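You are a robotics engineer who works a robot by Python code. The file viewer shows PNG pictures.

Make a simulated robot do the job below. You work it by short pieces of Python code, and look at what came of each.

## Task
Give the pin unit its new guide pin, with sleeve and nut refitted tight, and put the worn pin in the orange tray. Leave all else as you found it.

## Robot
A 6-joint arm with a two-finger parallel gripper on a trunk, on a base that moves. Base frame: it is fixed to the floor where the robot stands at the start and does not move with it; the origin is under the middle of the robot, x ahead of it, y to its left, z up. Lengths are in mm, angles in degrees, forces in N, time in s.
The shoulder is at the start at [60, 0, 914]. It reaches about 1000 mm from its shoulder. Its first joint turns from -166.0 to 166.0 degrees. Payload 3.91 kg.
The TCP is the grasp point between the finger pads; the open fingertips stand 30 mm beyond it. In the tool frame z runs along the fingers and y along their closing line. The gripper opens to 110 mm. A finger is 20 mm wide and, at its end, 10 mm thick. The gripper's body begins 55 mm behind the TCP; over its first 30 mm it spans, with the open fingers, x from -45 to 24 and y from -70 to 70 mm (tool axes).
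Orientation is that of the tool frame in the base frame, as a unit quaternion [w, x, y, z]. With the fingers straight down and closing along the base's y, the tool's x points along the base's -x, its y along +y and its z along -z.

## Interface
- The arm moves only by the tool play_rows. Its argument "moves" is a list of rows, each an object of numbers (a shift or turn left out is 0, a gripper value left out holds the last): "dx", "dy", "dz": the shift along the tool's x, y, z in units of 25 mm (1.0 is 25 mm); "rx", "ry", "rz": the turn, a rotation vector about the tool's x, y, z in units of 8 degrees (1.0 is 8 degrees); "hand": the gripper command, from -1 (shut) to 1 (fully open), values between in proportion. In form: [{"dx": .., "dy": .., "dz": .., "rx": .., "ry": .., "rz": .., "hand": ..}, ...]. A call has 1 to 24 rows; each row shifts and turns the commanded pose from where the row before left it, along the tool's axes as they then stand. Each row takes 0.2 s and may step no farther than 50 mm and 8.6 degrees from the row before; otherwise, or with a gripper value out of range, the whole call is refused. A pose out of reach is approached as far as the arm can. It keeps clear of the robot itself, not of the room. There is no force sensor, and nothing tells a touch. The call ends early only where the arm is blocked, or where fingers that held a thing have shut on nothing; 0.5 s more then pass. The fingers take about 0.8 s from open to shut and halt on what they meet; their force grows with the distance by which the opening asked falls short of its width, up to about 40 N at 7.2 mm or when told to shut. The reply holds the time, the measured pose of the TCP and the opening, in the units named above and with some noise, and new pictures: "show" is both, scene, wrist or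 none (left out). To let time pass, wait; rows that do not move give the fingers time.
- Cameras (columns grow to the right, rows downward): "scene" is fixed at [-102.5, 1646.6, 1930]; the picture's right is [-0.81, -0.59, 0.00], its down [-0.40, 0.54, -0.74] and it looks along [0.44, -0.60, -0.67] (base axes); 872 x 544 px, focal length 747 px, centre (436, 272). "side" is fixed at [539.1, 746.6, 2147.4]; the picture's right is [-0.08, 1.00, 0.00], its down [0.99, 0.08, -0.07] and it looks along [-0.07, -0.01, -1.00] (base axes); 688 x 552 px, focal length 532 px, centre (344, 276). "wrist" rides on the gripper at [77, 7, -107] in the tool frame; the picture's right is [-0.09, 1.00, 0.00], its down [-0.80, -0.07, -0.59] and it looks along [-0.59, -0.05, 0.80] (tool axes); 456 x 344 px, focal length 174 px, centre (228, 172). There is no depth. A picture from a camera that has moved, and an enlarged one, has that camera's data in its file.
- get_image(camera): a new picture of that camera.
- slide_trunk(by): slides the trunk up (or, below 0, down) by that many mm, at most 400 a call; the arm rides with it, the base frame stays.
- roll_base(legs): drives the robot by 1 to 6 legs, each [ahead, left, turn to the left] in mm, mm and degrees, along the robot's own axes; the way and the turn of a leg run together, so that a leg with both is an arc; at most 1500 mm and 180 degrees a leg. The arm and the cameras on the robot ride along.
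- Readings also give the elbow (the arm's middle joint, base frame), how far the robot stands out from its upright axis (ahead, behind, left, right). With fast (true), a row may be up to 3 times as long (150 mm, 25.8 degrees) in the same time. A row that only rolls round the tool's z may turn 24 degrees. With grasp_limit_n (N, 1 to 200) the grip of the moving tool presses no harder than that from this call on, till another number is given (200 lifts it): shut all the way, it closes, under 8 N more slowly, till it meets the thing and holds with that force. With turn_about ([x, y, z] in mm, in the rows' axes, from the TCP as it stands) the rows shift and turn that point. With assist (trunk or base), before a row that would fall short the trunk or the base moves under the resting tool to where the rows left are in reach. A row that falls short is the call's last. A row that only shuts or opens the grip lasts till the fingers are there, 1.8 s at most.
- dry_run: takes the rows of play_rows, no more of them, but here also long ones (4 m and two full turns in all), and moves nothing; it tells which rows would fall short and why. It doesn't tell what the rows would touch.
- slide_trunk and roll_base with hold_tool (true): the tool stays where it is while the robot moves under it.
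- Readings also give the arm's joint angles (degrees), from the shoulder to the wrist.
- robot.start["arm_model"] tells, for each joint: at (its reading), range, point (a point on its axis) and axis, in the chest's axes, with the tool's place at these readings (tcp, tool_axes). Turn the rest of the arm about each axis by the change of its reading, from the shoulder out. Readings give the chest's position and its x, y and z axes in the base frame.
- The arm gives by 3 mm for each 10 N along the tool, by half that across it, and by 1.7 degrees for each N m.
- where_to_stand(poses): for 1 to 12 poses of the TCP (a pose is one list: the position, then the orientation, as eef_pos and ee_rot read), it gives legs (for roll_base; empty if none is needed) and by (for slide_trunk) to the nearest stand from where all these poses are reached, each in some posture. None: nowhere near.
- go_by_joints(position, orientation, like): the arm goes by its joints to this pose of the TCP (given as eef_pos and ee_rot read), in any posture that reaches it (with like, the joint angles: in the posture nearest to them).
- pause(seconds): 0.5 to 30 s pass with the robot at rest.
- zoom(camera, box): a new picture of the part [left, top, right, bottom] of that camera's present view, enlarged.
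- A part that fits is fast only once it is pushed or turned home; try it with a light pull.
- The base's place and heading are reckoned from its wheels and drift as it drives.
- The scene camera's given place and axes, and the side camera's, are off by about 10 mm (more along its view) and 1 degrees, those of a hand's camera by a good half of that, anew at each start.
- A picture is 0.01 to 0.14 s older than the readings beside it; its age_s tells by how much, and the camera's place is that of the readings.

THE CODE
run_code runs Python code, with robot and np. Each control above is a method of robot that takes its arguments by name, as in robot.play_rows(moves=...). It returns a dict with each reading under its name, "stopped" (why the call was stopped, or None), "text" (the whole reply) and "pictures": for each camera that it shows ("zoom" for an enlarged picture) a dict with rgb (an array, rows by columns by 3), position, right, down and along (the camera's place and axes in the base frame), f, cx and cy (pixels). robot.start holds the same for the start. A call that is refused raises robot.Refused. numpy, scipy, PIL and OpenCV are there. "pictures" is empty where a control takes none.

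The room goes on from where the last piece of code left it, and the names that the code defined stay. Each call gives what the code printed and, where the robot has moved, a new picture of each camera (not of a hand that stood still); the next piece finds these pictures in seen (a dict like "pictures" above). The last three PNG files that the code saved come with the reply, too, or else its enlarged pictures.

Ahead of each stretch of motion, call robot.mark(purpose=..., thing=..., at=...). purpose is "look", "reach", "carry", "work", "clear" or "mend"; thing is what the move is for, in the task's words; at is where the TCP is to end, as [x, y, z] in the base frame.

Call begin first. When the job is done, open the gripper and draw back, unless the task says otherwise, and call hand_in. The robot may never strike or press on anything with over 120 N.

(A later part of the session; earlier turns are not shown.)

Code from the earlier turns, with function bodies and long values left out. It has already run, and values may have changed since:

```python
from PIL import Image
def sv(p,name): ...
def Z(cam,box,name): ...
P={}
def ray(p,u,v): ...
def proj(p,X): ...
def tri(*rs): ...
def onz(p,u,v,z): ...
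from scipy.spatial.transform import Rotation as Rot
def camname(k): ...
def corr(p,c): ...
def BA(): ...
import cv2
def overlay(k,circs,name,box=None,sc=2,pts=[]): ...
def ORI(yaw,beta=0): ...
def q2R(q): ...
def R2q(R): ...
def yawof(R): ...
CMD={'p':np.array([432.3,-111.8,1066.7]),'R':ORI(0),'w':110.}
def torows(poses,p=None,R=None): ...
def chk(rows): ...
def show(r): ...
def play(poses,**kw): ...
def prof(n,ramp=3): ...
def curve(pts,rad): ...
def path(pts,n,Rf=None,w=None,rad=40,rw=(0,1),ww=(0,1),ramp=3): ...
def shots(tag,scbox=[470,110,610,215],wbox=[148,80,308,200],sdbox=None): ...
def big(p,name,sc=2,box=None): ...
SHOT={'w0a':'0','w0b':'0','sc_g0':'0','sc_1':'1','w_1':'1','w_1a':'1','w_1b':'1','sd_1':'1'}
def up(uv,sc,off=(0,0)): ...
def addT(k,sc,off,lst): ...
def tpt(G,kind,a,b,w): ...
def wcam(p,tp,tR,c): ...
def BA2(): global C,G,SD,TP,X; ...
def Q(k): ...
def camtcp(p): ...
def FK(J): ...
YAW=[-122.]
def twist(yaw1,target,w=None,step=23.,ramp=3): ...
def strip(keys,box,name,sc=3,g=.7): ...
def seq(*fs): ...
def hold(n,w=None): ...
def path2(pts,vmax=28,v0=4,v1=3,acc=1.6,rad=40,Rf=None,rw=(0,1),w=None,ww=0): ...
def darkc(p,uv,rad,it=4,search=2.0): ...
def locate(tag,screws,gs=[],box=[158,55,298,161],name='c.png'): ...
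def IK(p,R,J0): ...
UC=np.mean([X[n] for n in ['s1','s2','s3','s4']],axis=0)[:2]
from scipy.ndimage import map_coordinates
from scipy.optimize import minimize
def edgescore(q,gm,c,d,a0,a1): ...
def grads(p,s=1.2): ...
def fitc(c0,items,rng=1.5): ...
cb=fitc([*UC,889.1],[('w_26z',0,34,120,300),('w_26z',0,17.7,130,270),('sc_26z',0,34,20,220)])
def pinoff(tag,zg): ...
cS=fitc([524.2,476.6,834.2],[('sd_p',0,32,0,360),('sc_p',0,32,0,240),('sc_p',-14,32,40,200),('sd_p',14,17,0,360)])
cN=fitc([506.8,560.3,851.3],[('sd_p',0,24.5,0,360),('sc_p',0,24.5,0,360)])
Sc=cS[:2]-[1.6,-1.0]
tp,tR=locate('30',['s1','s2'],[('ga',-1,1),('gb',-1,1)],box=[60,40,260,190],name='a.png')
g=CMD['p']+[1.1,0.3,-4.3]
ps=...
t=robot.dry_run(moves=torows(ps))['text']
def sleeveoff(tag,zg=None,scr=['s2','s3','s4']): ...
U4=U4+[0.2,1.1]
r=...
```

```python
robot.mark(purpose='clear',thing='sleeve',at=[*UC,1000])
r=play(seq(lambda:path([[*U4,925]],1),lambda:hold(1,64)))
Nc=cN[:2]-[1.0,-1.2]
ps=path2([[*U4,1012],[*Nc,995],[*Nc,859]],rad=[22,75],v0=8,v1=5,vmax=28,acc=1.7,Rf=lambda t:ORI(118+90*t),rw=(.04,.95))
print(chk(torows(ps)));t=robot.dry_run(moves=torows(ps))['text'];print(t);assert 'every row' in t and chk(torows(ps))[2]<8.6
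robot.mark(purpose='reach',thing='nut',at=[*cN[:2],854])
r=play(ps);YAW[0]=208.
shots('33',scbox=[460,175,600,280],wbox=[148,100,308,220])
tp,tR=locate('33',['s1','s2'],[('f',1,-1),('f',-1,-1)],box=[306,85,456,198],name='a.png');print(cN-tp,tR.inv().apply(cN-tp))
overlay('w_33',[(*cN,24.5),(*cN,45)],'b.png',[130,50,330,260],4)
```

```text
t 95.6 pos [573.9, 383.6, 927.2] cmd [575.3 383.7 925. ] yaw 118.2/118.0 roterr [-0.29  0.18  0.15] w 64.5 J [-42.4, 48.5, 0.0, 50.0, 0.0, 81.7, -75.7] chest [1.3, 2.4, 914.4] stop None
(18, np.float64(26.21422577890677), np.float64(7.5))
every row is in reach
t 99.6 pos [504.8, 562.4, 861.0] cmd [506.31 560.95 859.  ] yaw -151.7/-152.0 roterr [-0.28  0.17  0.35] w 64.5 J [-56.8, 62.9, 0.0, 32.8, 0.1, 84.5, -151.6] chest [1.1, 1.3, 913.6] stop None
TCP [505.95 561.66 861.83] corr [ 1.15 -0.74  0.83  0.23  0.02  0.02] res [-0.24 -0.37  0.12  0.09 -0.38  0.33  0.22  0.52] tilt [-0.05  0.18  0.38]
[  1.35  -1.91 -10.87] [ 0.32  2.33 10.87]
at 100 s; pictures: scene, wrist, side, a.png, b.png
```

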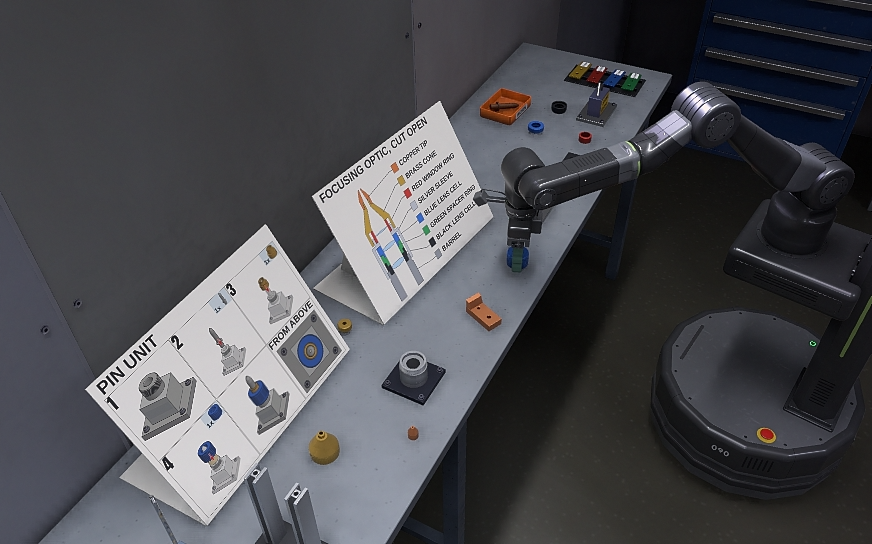

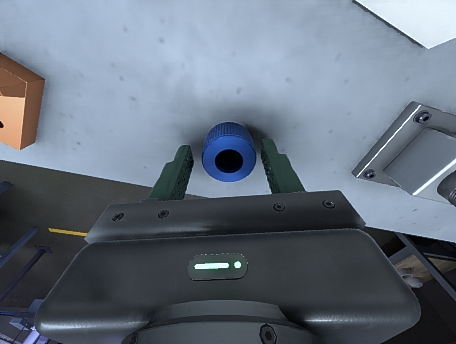

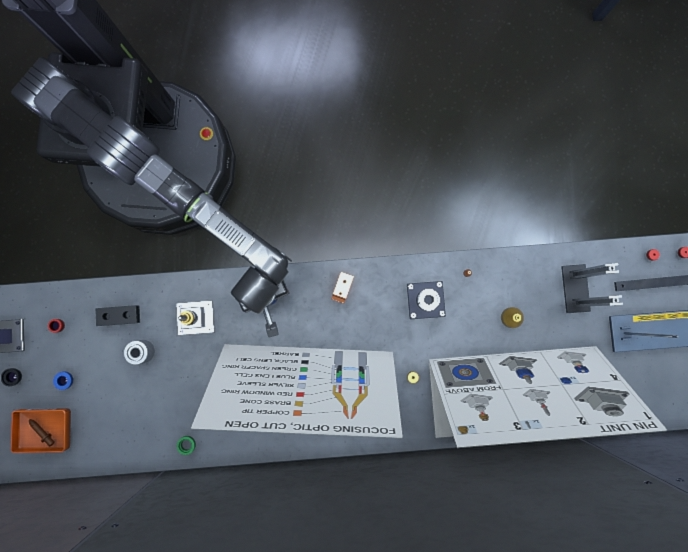

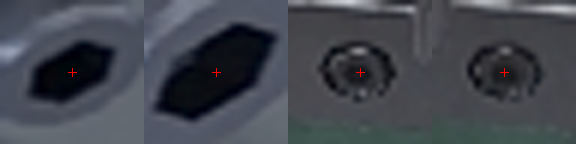

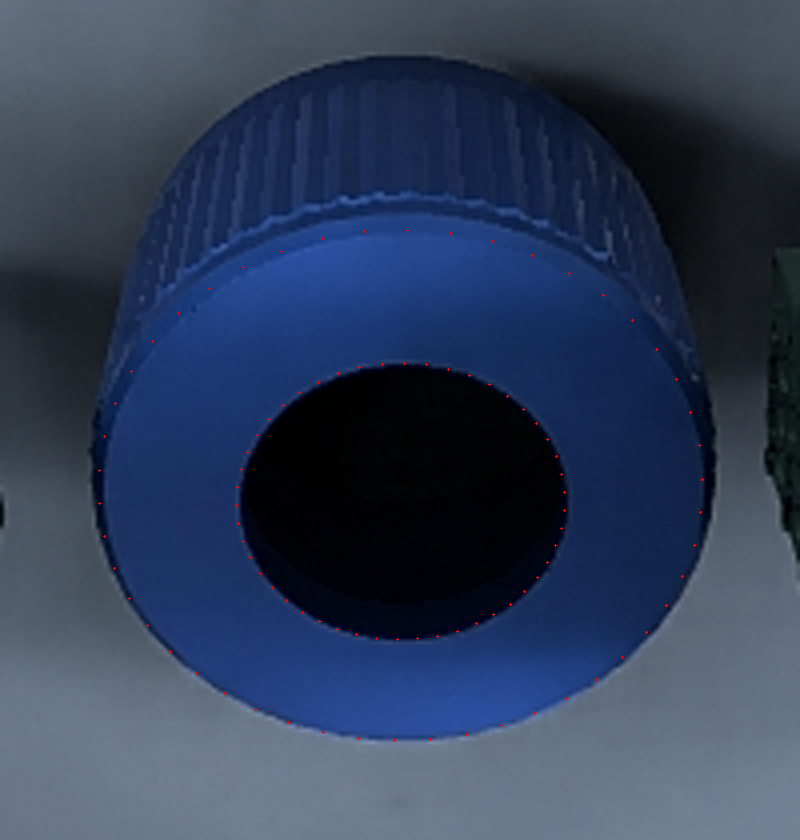

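```python
g=CMD['p']+[1.2,-1.8,-7.3]
r=play(seq(lambda:path([g],2,w=57),lambda:hold(1,0)));assert 45<r['grip_width']<49
P['w_34']=Z('wrist',[148,100,308,220],'c.png')
robot.mark(purpose='carry',thing='nut',at=[*UC,921])
U5=np.array([575.3,383.3])
ps=path2([[*g[:2],998],[*U5,1018],[*U5,942]],rad=[75,20],v0=6,v1=4,vmax=27,acc=1.7)
print(chk(torows(ps)));t=robot.dry_run(moves=torows(ps))['text'];print(t);assert 'every row' in t
r=play(ps)
def nutoff(tag,scr=['s2','s4'],gs=[('f',1,-1),('f',-1,-1)]):
    shots(tag,wbox=[148,100,308,220]);tp,tR=locate(tag,scr,gs)
    w,s='w_'+tag,'sc_'+tag;a=YAW[0]+180
    c=fitc([*tp[:2],tp[2]-3.5],[(w,0,24.5,a-100,a+100),(w,0,24.5,a-100,a+100),(w,-1.2,47.4,a+100,a+150),(w,-1.2,47.4,a-150,a-100),(s,-1.2,47.4,-20,20),(s,-1.2,47.4,215,255)])
    print('nut top',c,c-cb,'in tool',tR.inv().apply(c-tp));L=[(*c,24.5),(*(c-[0,0,1.2]),47.4),(*(c-[0,0,30.5]),47)]
    overlay(w,L,'b.png',[130,40,330,280],3);overlay(s,L,'a.png',[320,230,520,480],3);return c
c=nutoff('35')
```

```text
t 101.3 pos [508.1, 560.3, 853.5] cmd [507.51 559.15 851.7 ] yaw -151.6/-152.0 roterr [ 0.03 -0.11  0.35] w 46.7 J [-56.6, 62.9, 0.0, 34.3, 0.0, 82.8, -151.8] chest [1.0, 1.2, 913.6] stop None
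(19, np.float64(25.5745), np.float64(0.0))
every row is in reach
t 105.4 pos [574.9, 382.9, 943.6] cmd [575.3 383.3 942. ] yaw -151.6/-152.0 roterr [-0.   -0.    0.35] w 46.7 J [-42.5, 47.7, 0.0, 48.7, -0.1, 83.6, -165.9] chest [2.2, 2.9, 914.0] stop None
TCP [575.17 382.81 944.56] corr [ 0.27 -0.09  0.96  0.2   0.    0.03] res [ 0.36 -0.03 -0.75 -0.3  -1.11  0.15  0.46  0.74] tilt [0.2  0.   0.38]
nut top [575.43 382.94 941.49] [-0.66  0.27 52.22] in tool [0.28 0.02 3.06]
at 105 s; pictures: scene, wrist, side, c.png, b.png, a.png
```

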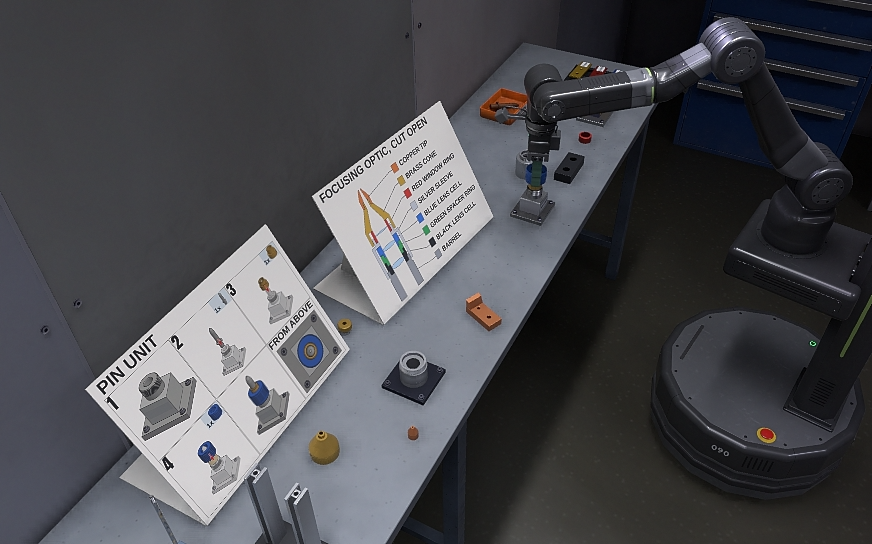

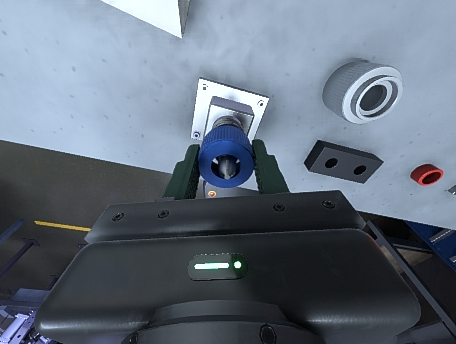

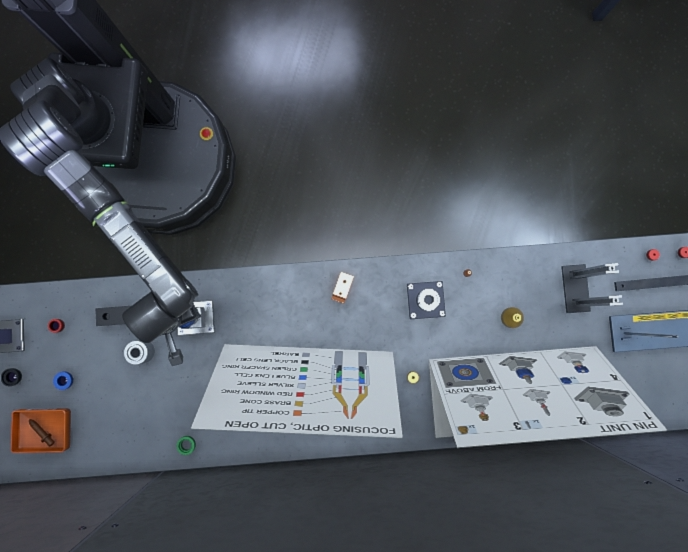

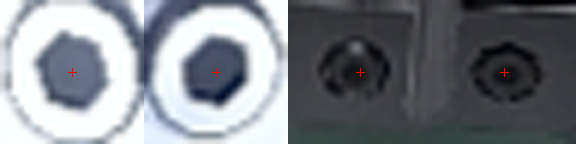

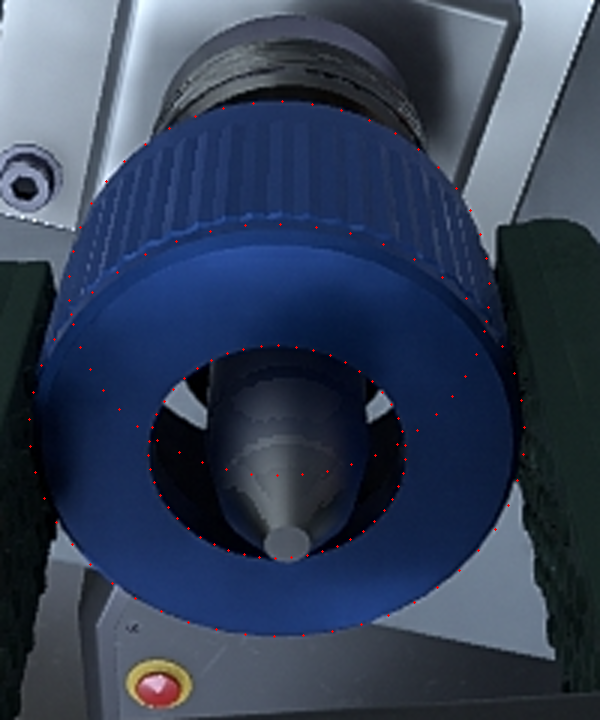

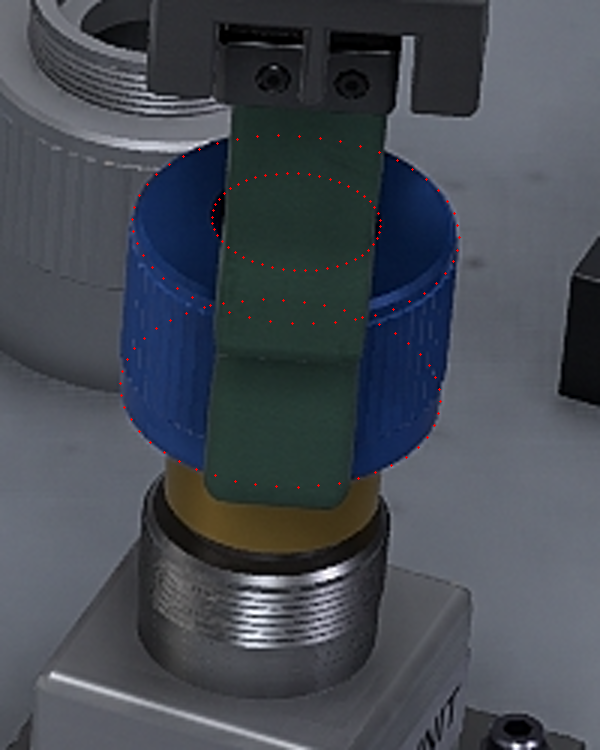

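```python
a=-122+180;c0=fitc([*UC,911.3],[('w_3',0,24.5,a-90,a+90),('w_3',-1.2,47.4,a+100,a+140),('w_3',-1.2,47.4,a-140,a-100),('sc_unit',-1.2,47.4,-20,20),('sc_unit',-1.2,47.4,215,255),('sc_unit',-30.5,47,50,190)]);print('tight nut top',c0)
U5=U5+[0.5,-0.3]
r=play(path2([[*U5,939],[*U5,917.5]],rad=2,v0=3,v1=1.5,vmax=5))
c=nutoff('36')
```

```text
tight nut top [576.   382.18 911.38]
t 107.2 pos [577.0, 382.6, 927.2] cmd [575.8 383.  917.5] yaw -151.5/-152.0 roterr [0.11 0.03 0.49] w 46.7 J [-42.3, 48.6, 0.0, 49.9, 0.1, 81.4, -166.3] chest [0.4, 0.5, 914.7] stop None
TCP [576.12 382.38 927.65] corr [-0.88 -0.22  0.45  0.12 -0.01  0.04] res [ 0.13 -0.02 -0.39 -0.17 -1.29  0.25  0.18  0.21] tilt [0.23 0.02 0.53]
nut top [575.74 382.27 924.59] [-0.34 -0.4  35.31] in tool [-0.4  -0.07  3.06]
at 107 s; pictures: scene, wrist, side, c.png, b.png, a.png
```

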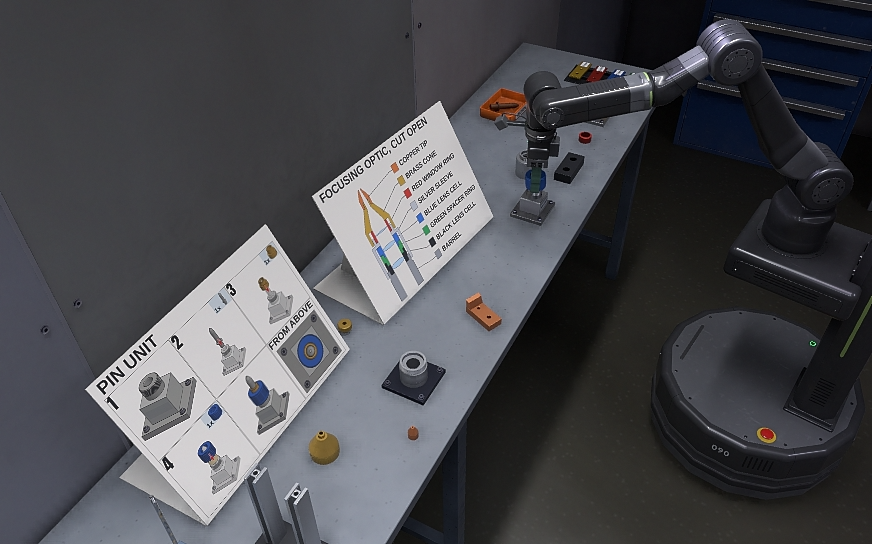

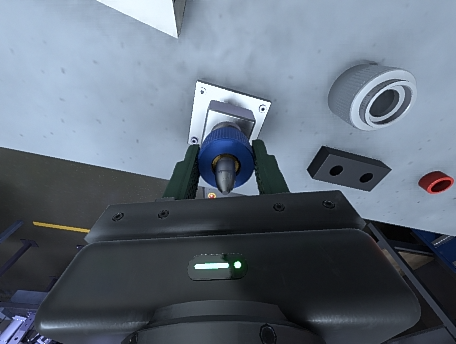

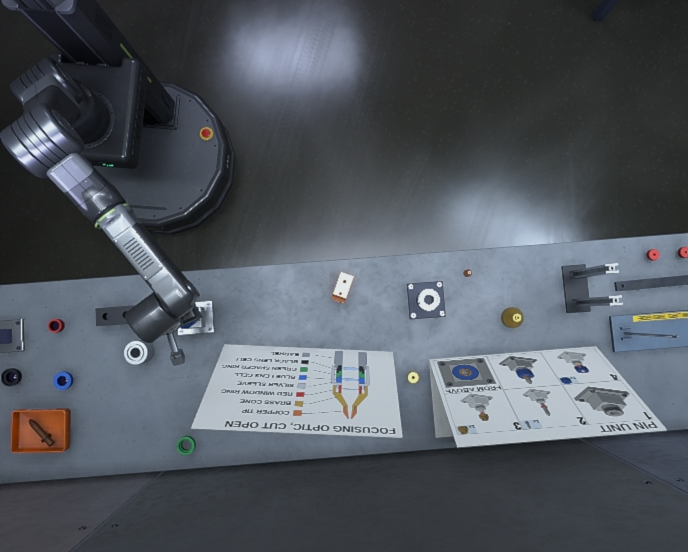

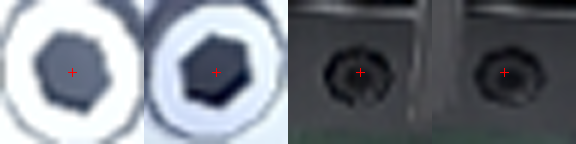

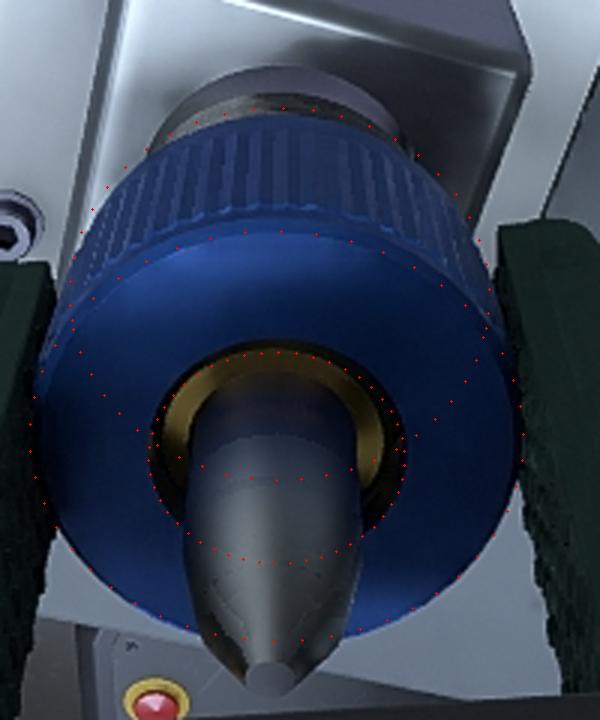

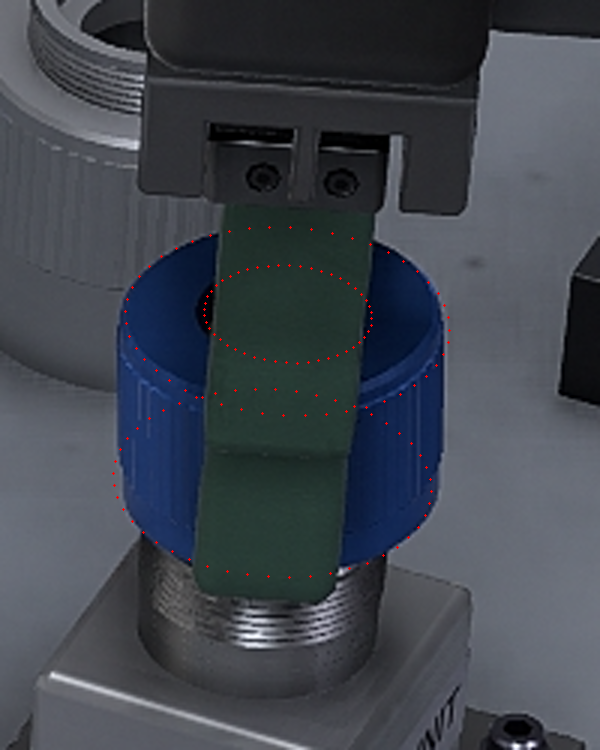

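```python
def ringpts(c,ax,dz,d,a0,a1,n=60):
    a=np.radians(np.linspace(a0,a1,n));R=Rot.from_rotvec(np.radians([ax[0],ax[1],0]))
    return c+R.apply(np.c_[d/2*np.cos(a),d/2*np.sin(a),dz+0*a])
def sc_curve(q,gm,pts):
    uv=proj(q,pts);t=np.gradient(uv,axis=0);n=np.c_[t[:,1],-t[:,0]];n/=np.linalg.norm(n,axis=1)[:,None]
    gx=np.array([map_coordinates(g,[uv[:,1]-.5,uv[:,0]-.5],order=1) for g in gm[0]]);gy=np.array([map_coordinates(g,[uv[:,1]-.5,uv[:,0]-.5],order=1) for g in gm[1]])
    return np.mean(np.sqrt(np.linalg.norm(gx*n[:,0]+gy*n[:,1],axis=0)))
P['sc_36z']=Z('scene',[499,158,571,203],'a.png');P['w_36z']=Z('wrist',[178,120,278,196],'b.png');SHOT['w_36z']='36'
big(P['sc_36z'],'a.png',3,[300,90,600,460]);big(P['w_36z'],'b.png',3,[70,0,370,344])
```

```text
at 107 s; pictures: a.png, b.png
```

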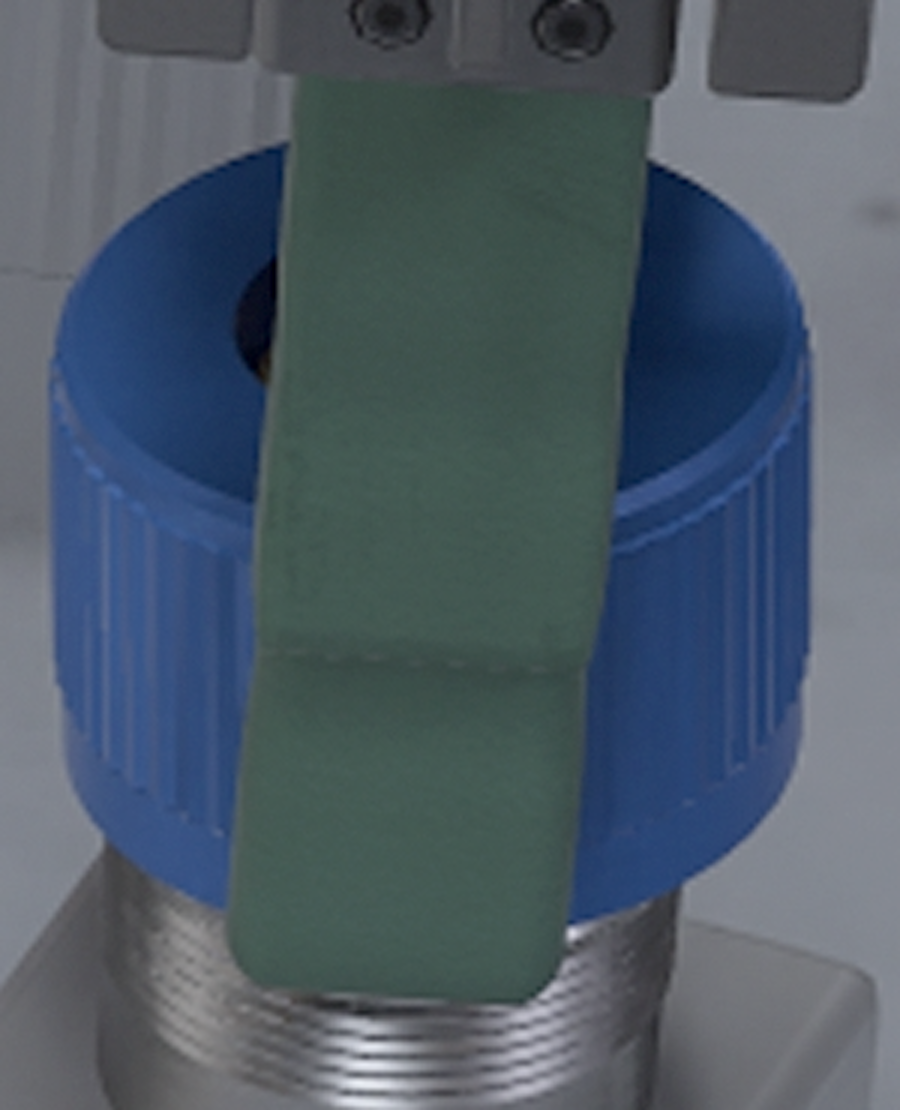

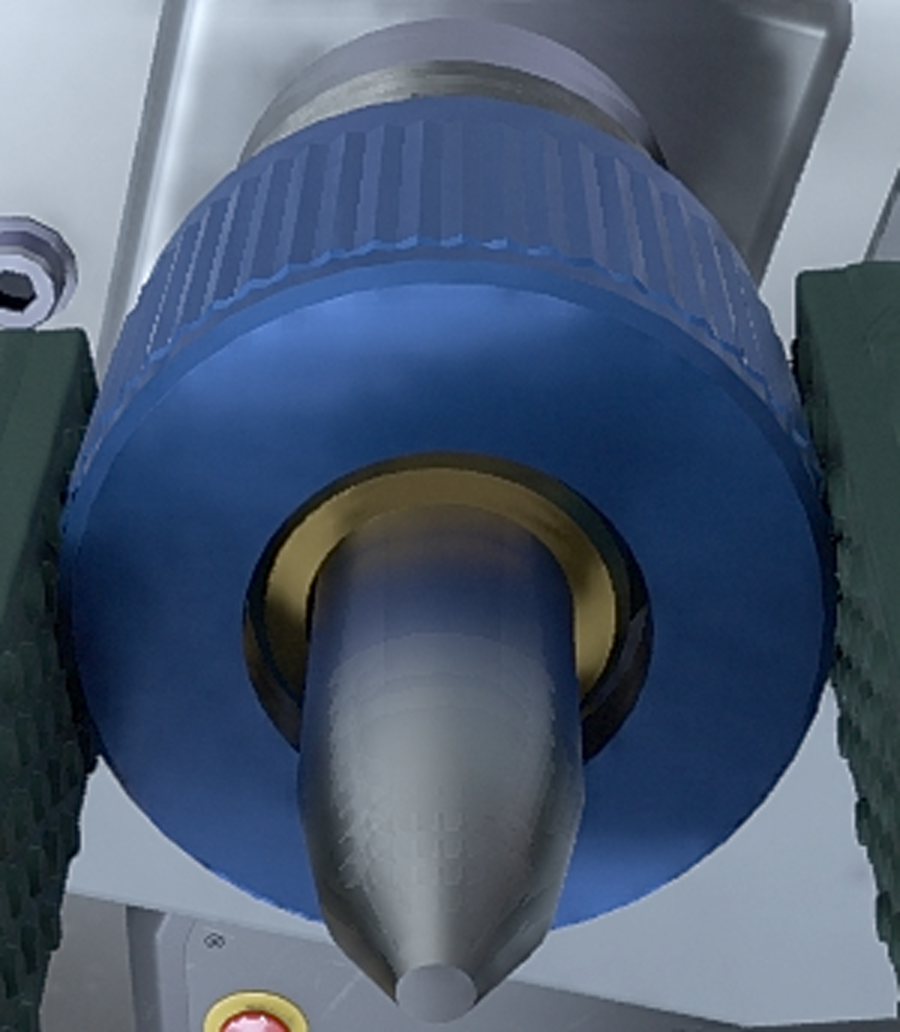

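```python
def fit5(x0,items):
    D=[(Q(k),grads(P[k],1.5),dz,d,a0,a1) for k,dz,d,a0,a1 in items]
    f=lambda x:-sum(sc_curve(q,gm,ringpts(x[:3],x[3:],dz,d,a0,a1)) for q,gm,dz,d,a0,a1 in D)
    rs=[minimize(f,x,method='Nelder-Mead',options={'initial_simplex':x+np.r_[np.zeros((1,5)),np.eye(5)*.5]}) for x in np.array(x0)+np.r_[np.zeros((1,5)),np.random.default_rng(0).normal(size=(5,5))*.5]]
    return min(rs,key=lambda r:r.fun).x
def ov5(k,x,name,box,sc):
    pts=np.vstack([ringpts(x[:3],x[3:],dz,d,0,360,50) for dz,d in [(0,24.5),(-1.2,47),(-31,46.6)]])
    p=Q(k);im=cv2.resize((255*(p['rgb'][box[1]:box[3],box[0]:box[2]]/255.)**.7).astype('uint8'),None,fx=sc,fy=sc,interpolation=cv2.INTER_CUBIC)
    for u,v in (proj(p,pts)-box[:2])*sc: cv2.circle(im,(int(u),int(v)),1,(255,0,0),-1)
    Image.fromarray(im).save(name)
def nut5(w,s,x0,a=28): return fit5(x0,[(w,0,24.5,a-125,a+125),(w,0,24.5,a-125,a+125),(w,-1.2,47,a+105,a+155),(w,-1.2,47,a-155,a-105),(w,-31,46.6,a-25,a+25),(s,-1.2,47,-25,20),(s,-1.2,47,215,255),(s,-31,46.6,40,85),(s,-31,46.6,150,195)])
x5=nut5('w_36z','sc_36z',[576.8,382.8,924.4,-1.7,3.1]);print(x5,'in tool',TP['36'][1].inv().apply(x5[:3]-TP['36'][0]))
print('flange underside centre',ringpts(x5[:3],x5[3:],-4,0,0,1,1),'bottom centre',ringpts(x5[:3],x5[3:],-31,0,0,1,1))
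print('before',nut5('w_35','sc_35',[575.4,382.9,941.5,0,0]))
print('pin tip',onz(Q('w_36z'),*up((436,993),3,(70,0)),955.2))
q=Q('w_36z');gm=grads(P['w_36z']);best=max(((sc_curve(q,gm,ringpts(np.array([x,y,921.2]),[0,0],0,d,-80,130)),x,y,d) for x in np.arange(574.5,577.5,.15) for y in np.arange(381,384,.15) for d in (21.2,21.5,21.8,22.1)));print('sleeve',best)
ov5('w_36z',x5,'a.png',[70,0,370,344],3);ov5('sc_36z',x5,'b.png',[300,90,600,460],3)
```

```text
[576.78 382.57 924.92  -1.33   4.14] in tool [0.66 0.16 2.74]
flange underside centre [[576.49 382.47 920.93]] bottom centre [[574.54 381.85 894.01]]
before [575.48 382.91 941.72  -0.13  -0.2 ]
pin tip [575.95 382.55 955.2 ]
sleeve (np.float64(0.6008964587694122), np.float64(575.5499999999998), np.float64(382.64999999999975), 21.5)
at 107 s; pictures: a.png, b.png
```

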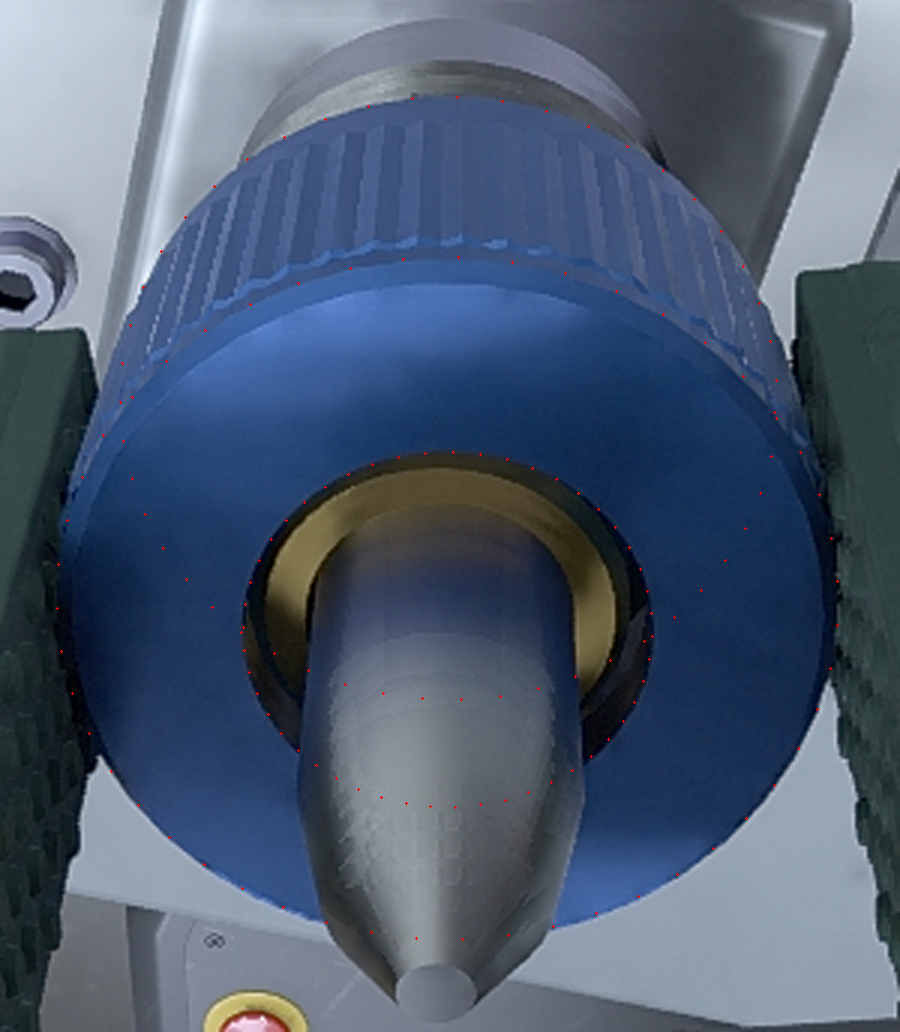

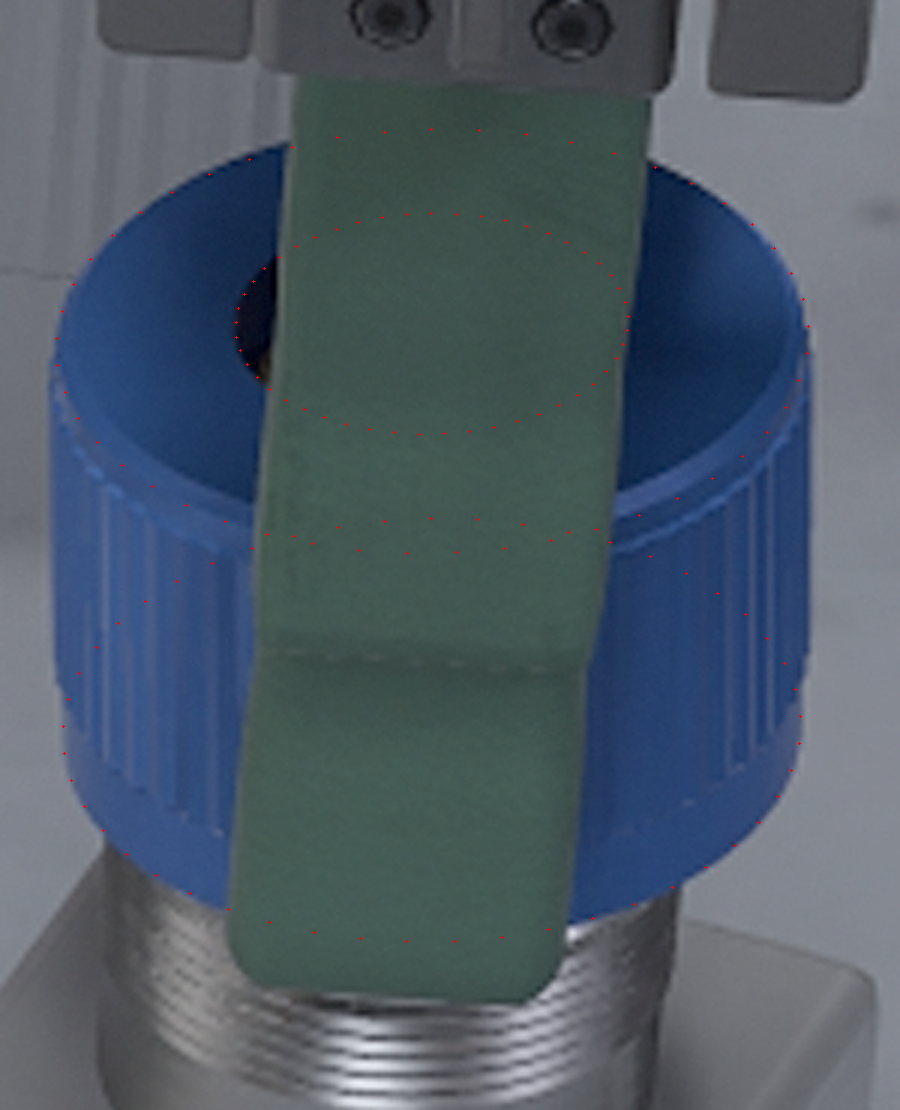

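```python
robot.mark(purpose='mend',thing='nut',at=[*UC,929])
r=play(path([[*U5,927.8]],3,ramp=2))
def nutfull(tag,x0):
    shots(tag,wbox=[148,100,308,220]);tp,tR=locate(tag,['s2','s4'],[('f',1,-1),('f',-1,-1)])
    w,s='w_%sz'%tag,'sc_%sz'%tag
    P[s]=robot.zoom(camera='scene',box=[499,158,571,203])['pictures']['zoom'];P[w]=robot.zoom(camera='wrist',box=[178,120,278,196])['pictures']['zoom'];SHOT[w]=tag
    x5=nut5(w,s,[*(tp+tR.apply([.6,.1,2.8])),*x0]);print('nut',x5,'in tool',tR.inv().apply(x5[:3]-tp))
    print('flange underside centre',ringpts(x5[:3],x5[3:],-4,0,0,1,1),'bottom centre',ringpts(x5[:3],x5[3:],-31,0,0,1,1))
    ov5(w,x5,'a.png',[70,0,370,344],2.5);ov5(s,x5,'b.png',[300,90,600,490],2.5);return x5
x5=nutfull('37',[-1.2,3])
```

```text
t 108.1 pos [576.9, 383.2, 930.0] cmd [575.8 383.  927.8] yaw -151.6/-152.0 roterr [-0.14  0.08  0.35] w 46.4 J [-42.4, 48.4, 0.0, 49.7, -0.1, 81.9, -166.0] chest [1.8, 1.6, 913.3] stop None
TCP [576.32 383.29 930.01] corr [-0.58  0.09  0.01  0.08 -0.05  0.04] res [-0.09 -0.14 -0.08 -0.09 -1.09 -0.08  0.13  0.16] tilt [-0.06  0.03  0.39]
nut [577.29 383.67 927.66  -2.34   5.26] in tool [1.04 0.12 2.35]
flange underside centre [[576.92 383.51 923.68]] bottom centre [[574.45 382.41 896.82]]
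at 108 s; pictures: scene, wrist, side, c.png, a.png, b.png
```

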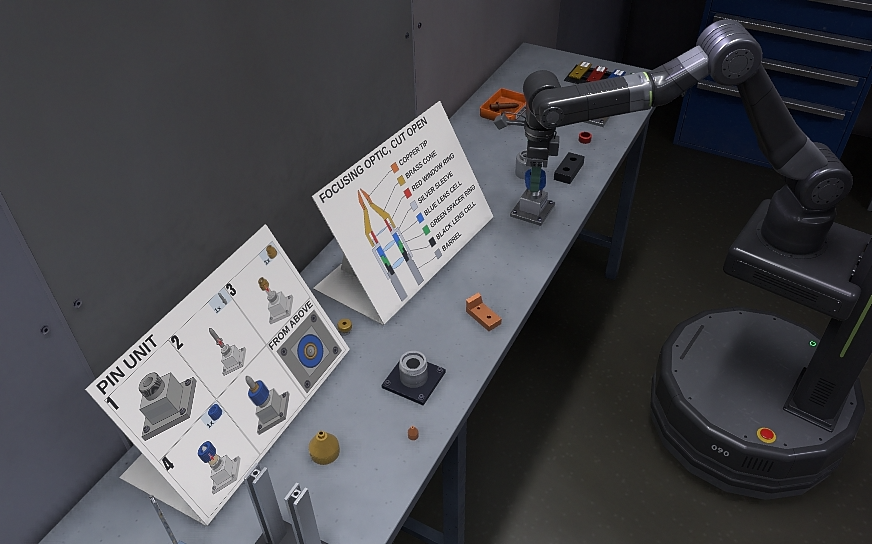

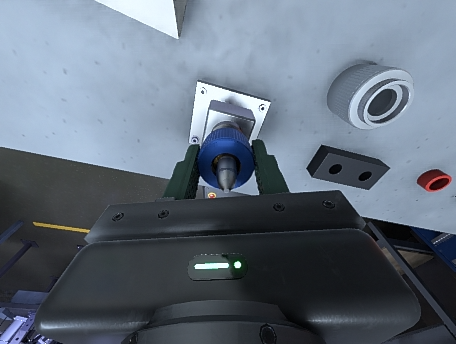

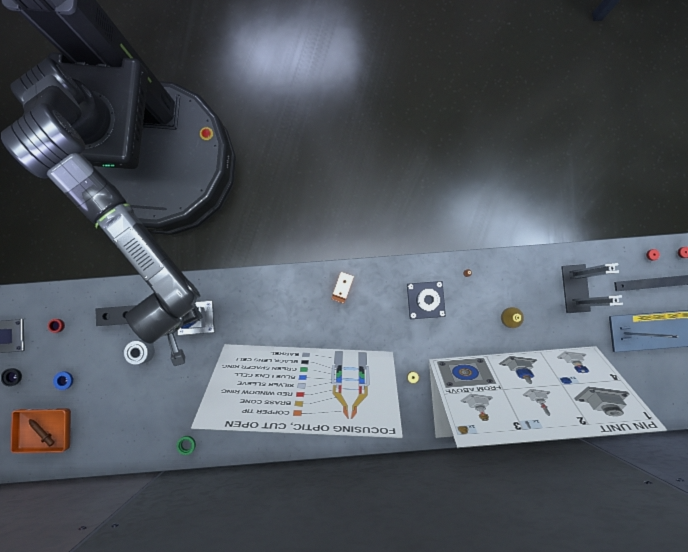

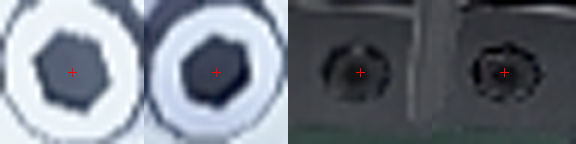

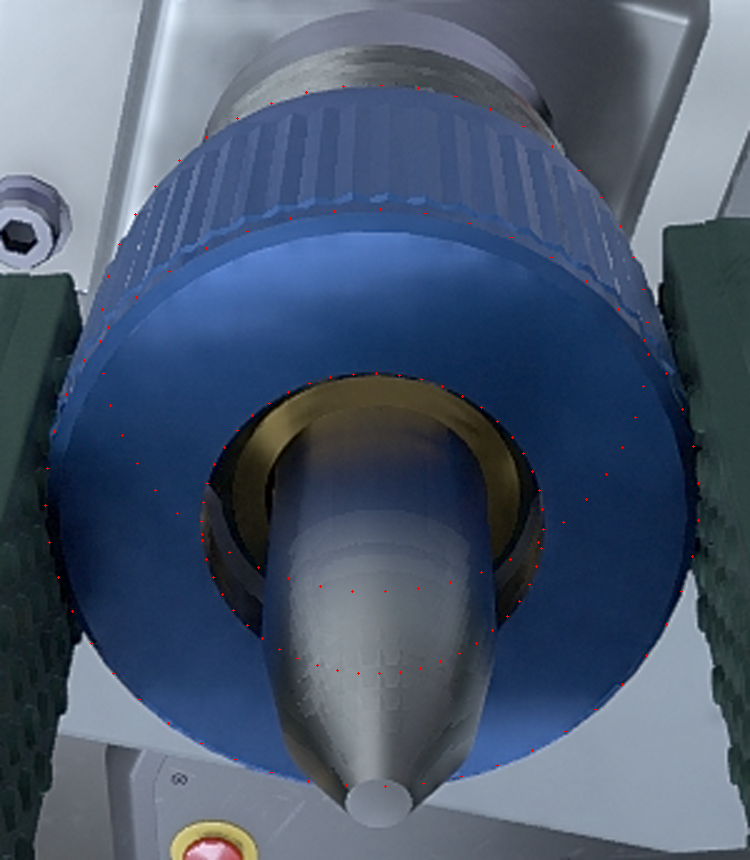

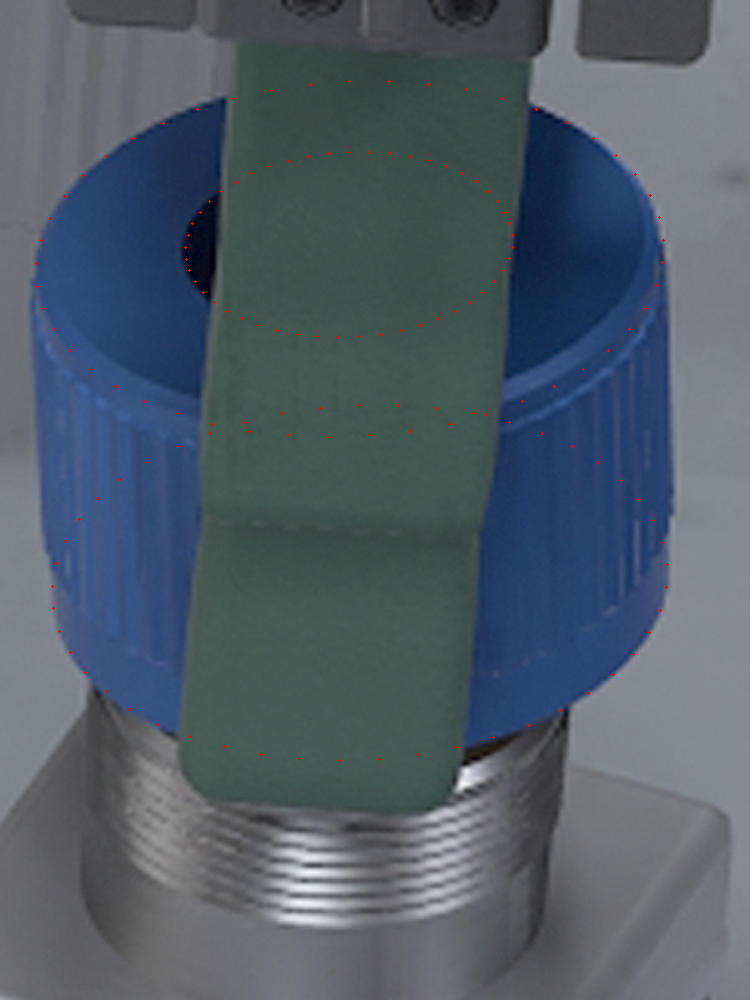

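```python
def sleevetop(w):
    q=Q(w);gm=grads(P[w]);return max(((sc_curve(q,gm,ringpts(np.array([x,y,921.2]),[0,0],0,21.5,-85,-15))+sc_curve(q,gm,ringpts(np.array([x,y,921.2]),[0,0],0,21.5,70,135)),round(x,2),round(y,2)) for x in np.arange(574.5,577.5,.1) for y in np.arange(381.5,384,.1)))
print(sleevetop('w_37z'),sleevetop('w_36z'))
tp,tR=TP['37'];F=ringpts(x5[:3],x5[3:],-4,0,0,1,1)[0];dR=Rot.from_rotvec(-np.radians([x5[3],x5[4],0]))
tpn=np.array([575.7,382.6,923.0])+dR.apply(tp-F);print(tpn-tp)
ps=path([CMD['p']+tpn-tp],3,Rf=dR*CMD['R'],ramp=2);t=robot.dry_run(moves=torows(ps))['text'];print(t);assert 'every row' in t
r=play(ps)
x5=nutfull('38',[0,0]);print(sleevetop('w_38z'))
```

```text
(np.float64(1.0116562534451552), np.float64(575.8), np.float64(382.8)) (np.float64(1.2756999369817394), np.float64(575.5), np.float64(382.6))
[-1.8  -1.17 -0.78]
every row is in reach
t 109.0 pos [573.4, 383.2, 929.7] cmd [574.   381.83 927.02] yaw -151.6/-152.0 roterr [-0.03  0.16  0.41] w 46.4 J [-43.0, 45.5, 0.0, 55.6, -1.8, 73.5, -164.9] chest [1.7, 1.5, 913.4] stop None
TCP [573.88 382.14 929.73] corr [ 0.48 -1.06  0.03  0.06 -0.11  0.02] res [ 0.39 -0.3  -0.3  -0.21 -2.04 -0.24  0.19  0.61] tilt [0.03 0.05 0.43]
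nut [575.   382.59 927.42   0.19   0.26] in tool [0.97 0.12 2.42]
flange underside centre [[574.98 382.6  923.42]] bottom centre [[574.86 382.69 896.42]]
(np.float64(1.0225201144322238), np.float64(575.0), np.float64(382.6))
at 109 s; pictures: scene, wrist, side, c.png, a.png, b.png
```

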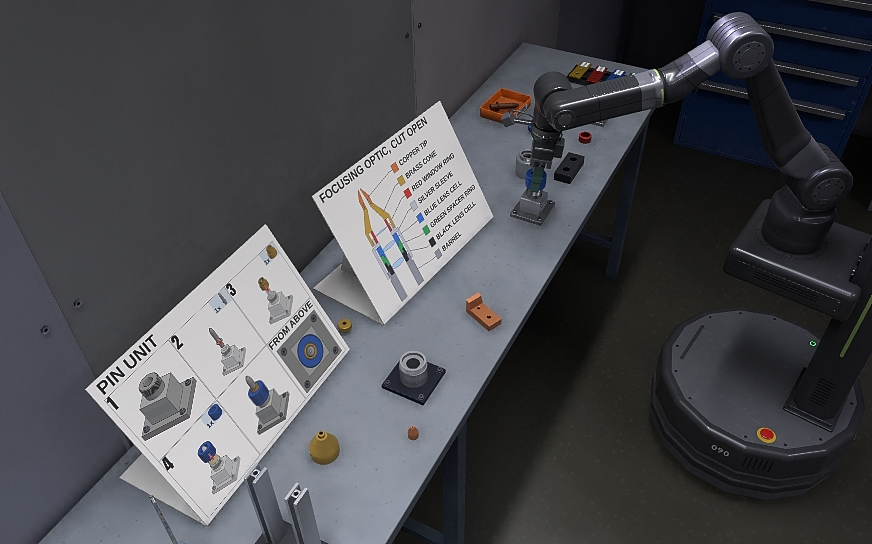

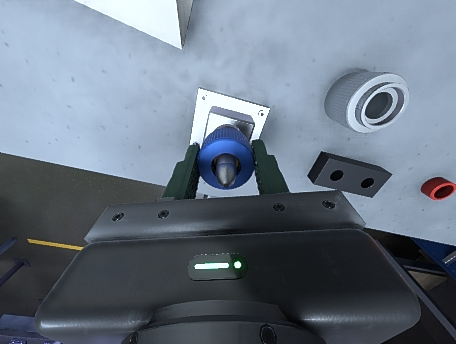

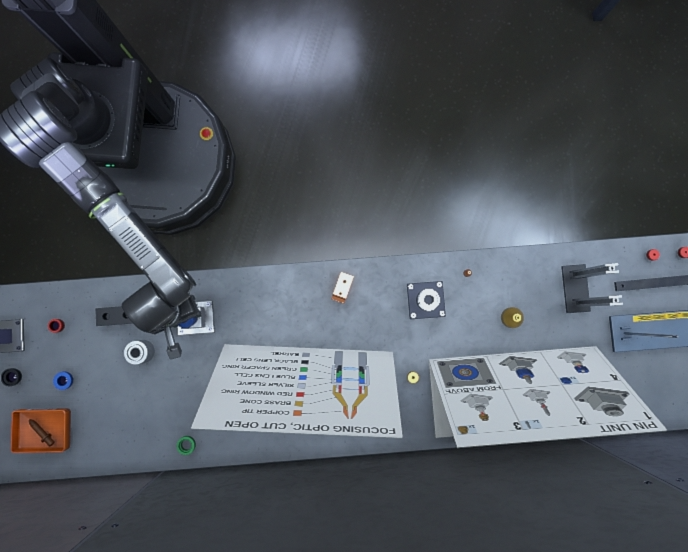

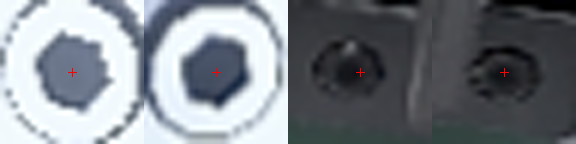

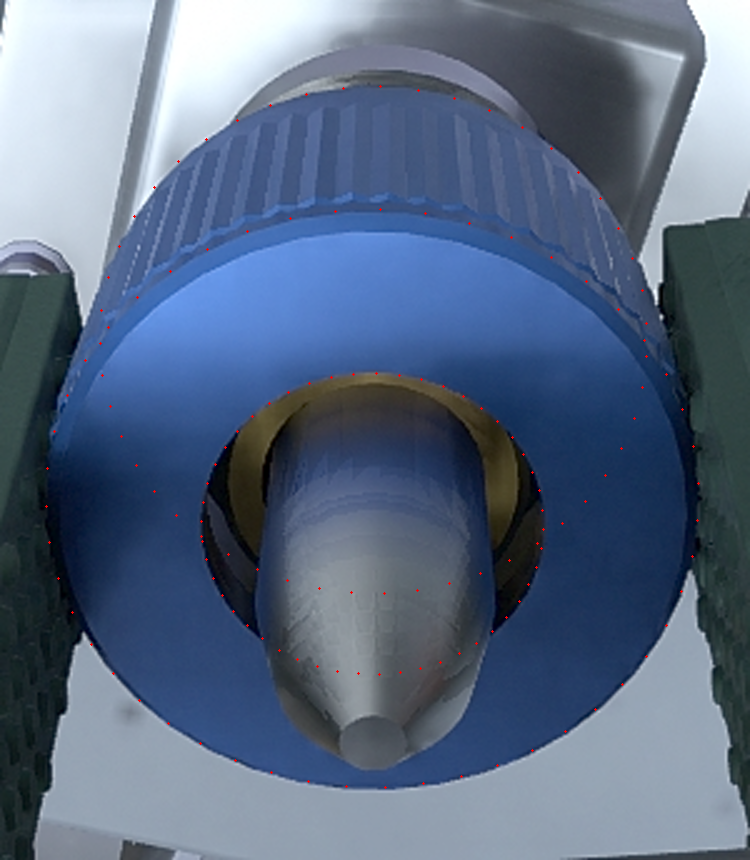

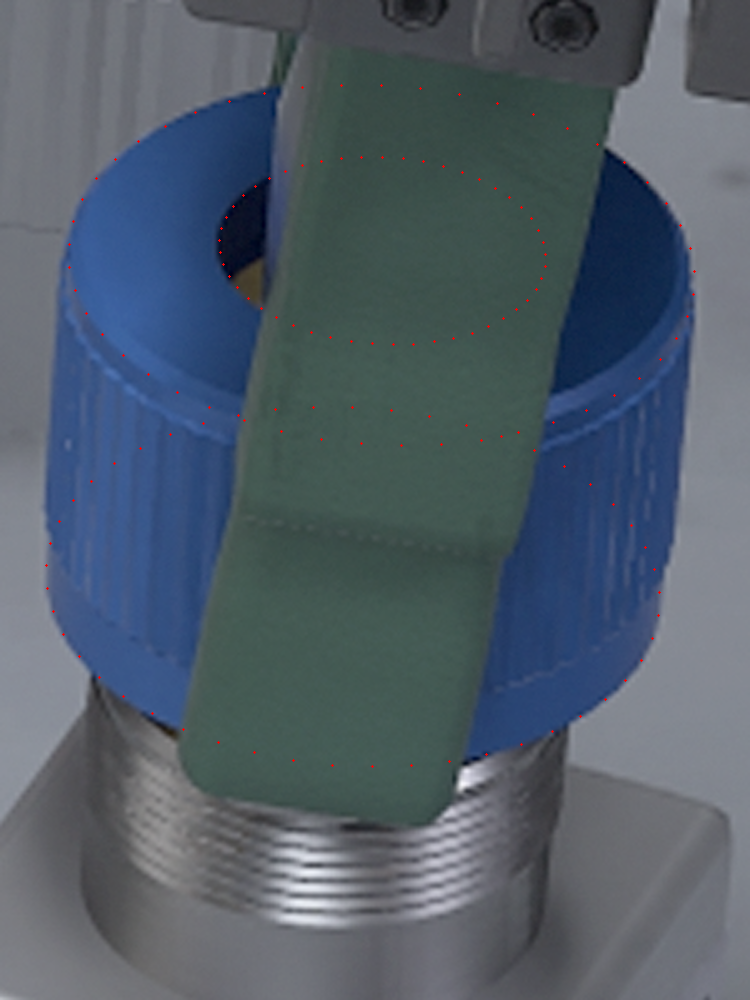

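```python
r=play(path([CMD['p']+[0.45,0.05,-1],CMD['p']+[0.45,0.05,-5]],3,rad=1,ramp=1))
x5=nutfull('39',[0,0]);print(sleevetop('w_39z'))
```

```text
t 110.1 pos [574.0, 381.2, 925.3] cmd [574.45 381.88 922.02] yaw -151.6/-152.0 roterr [-0.06  0.28  0.41] w 46.4 J [-42.9, 45.6, 0.0, 55.9, -1.8, 73.1, -165.0] chest [1.8, 1.5, 913.4] stop None
TCP [574.13 381.5  925.73] corr [ 0.13  0.3   0.43  0.19 -0.09  0.02] res [-0.05 -0.55 -0.23 -0.02 -0.91  0.06 -0.1   0.32] tilt [0.14 0.18 0.43]
nut [575.28 381.96 923.5    0.23   0.21] in tool [1.01 0.13 2.34]
flange underside centre [[575.27 381.98 919.5 ]] bottom centre [[575.17 382.09 892.5 ]]
(np.float64(1.273202111107695), np.float64(575.6), np.float64(382.5))
at 110 s; pictures: scene, wrist, side, c.png, a.png, b.png
```

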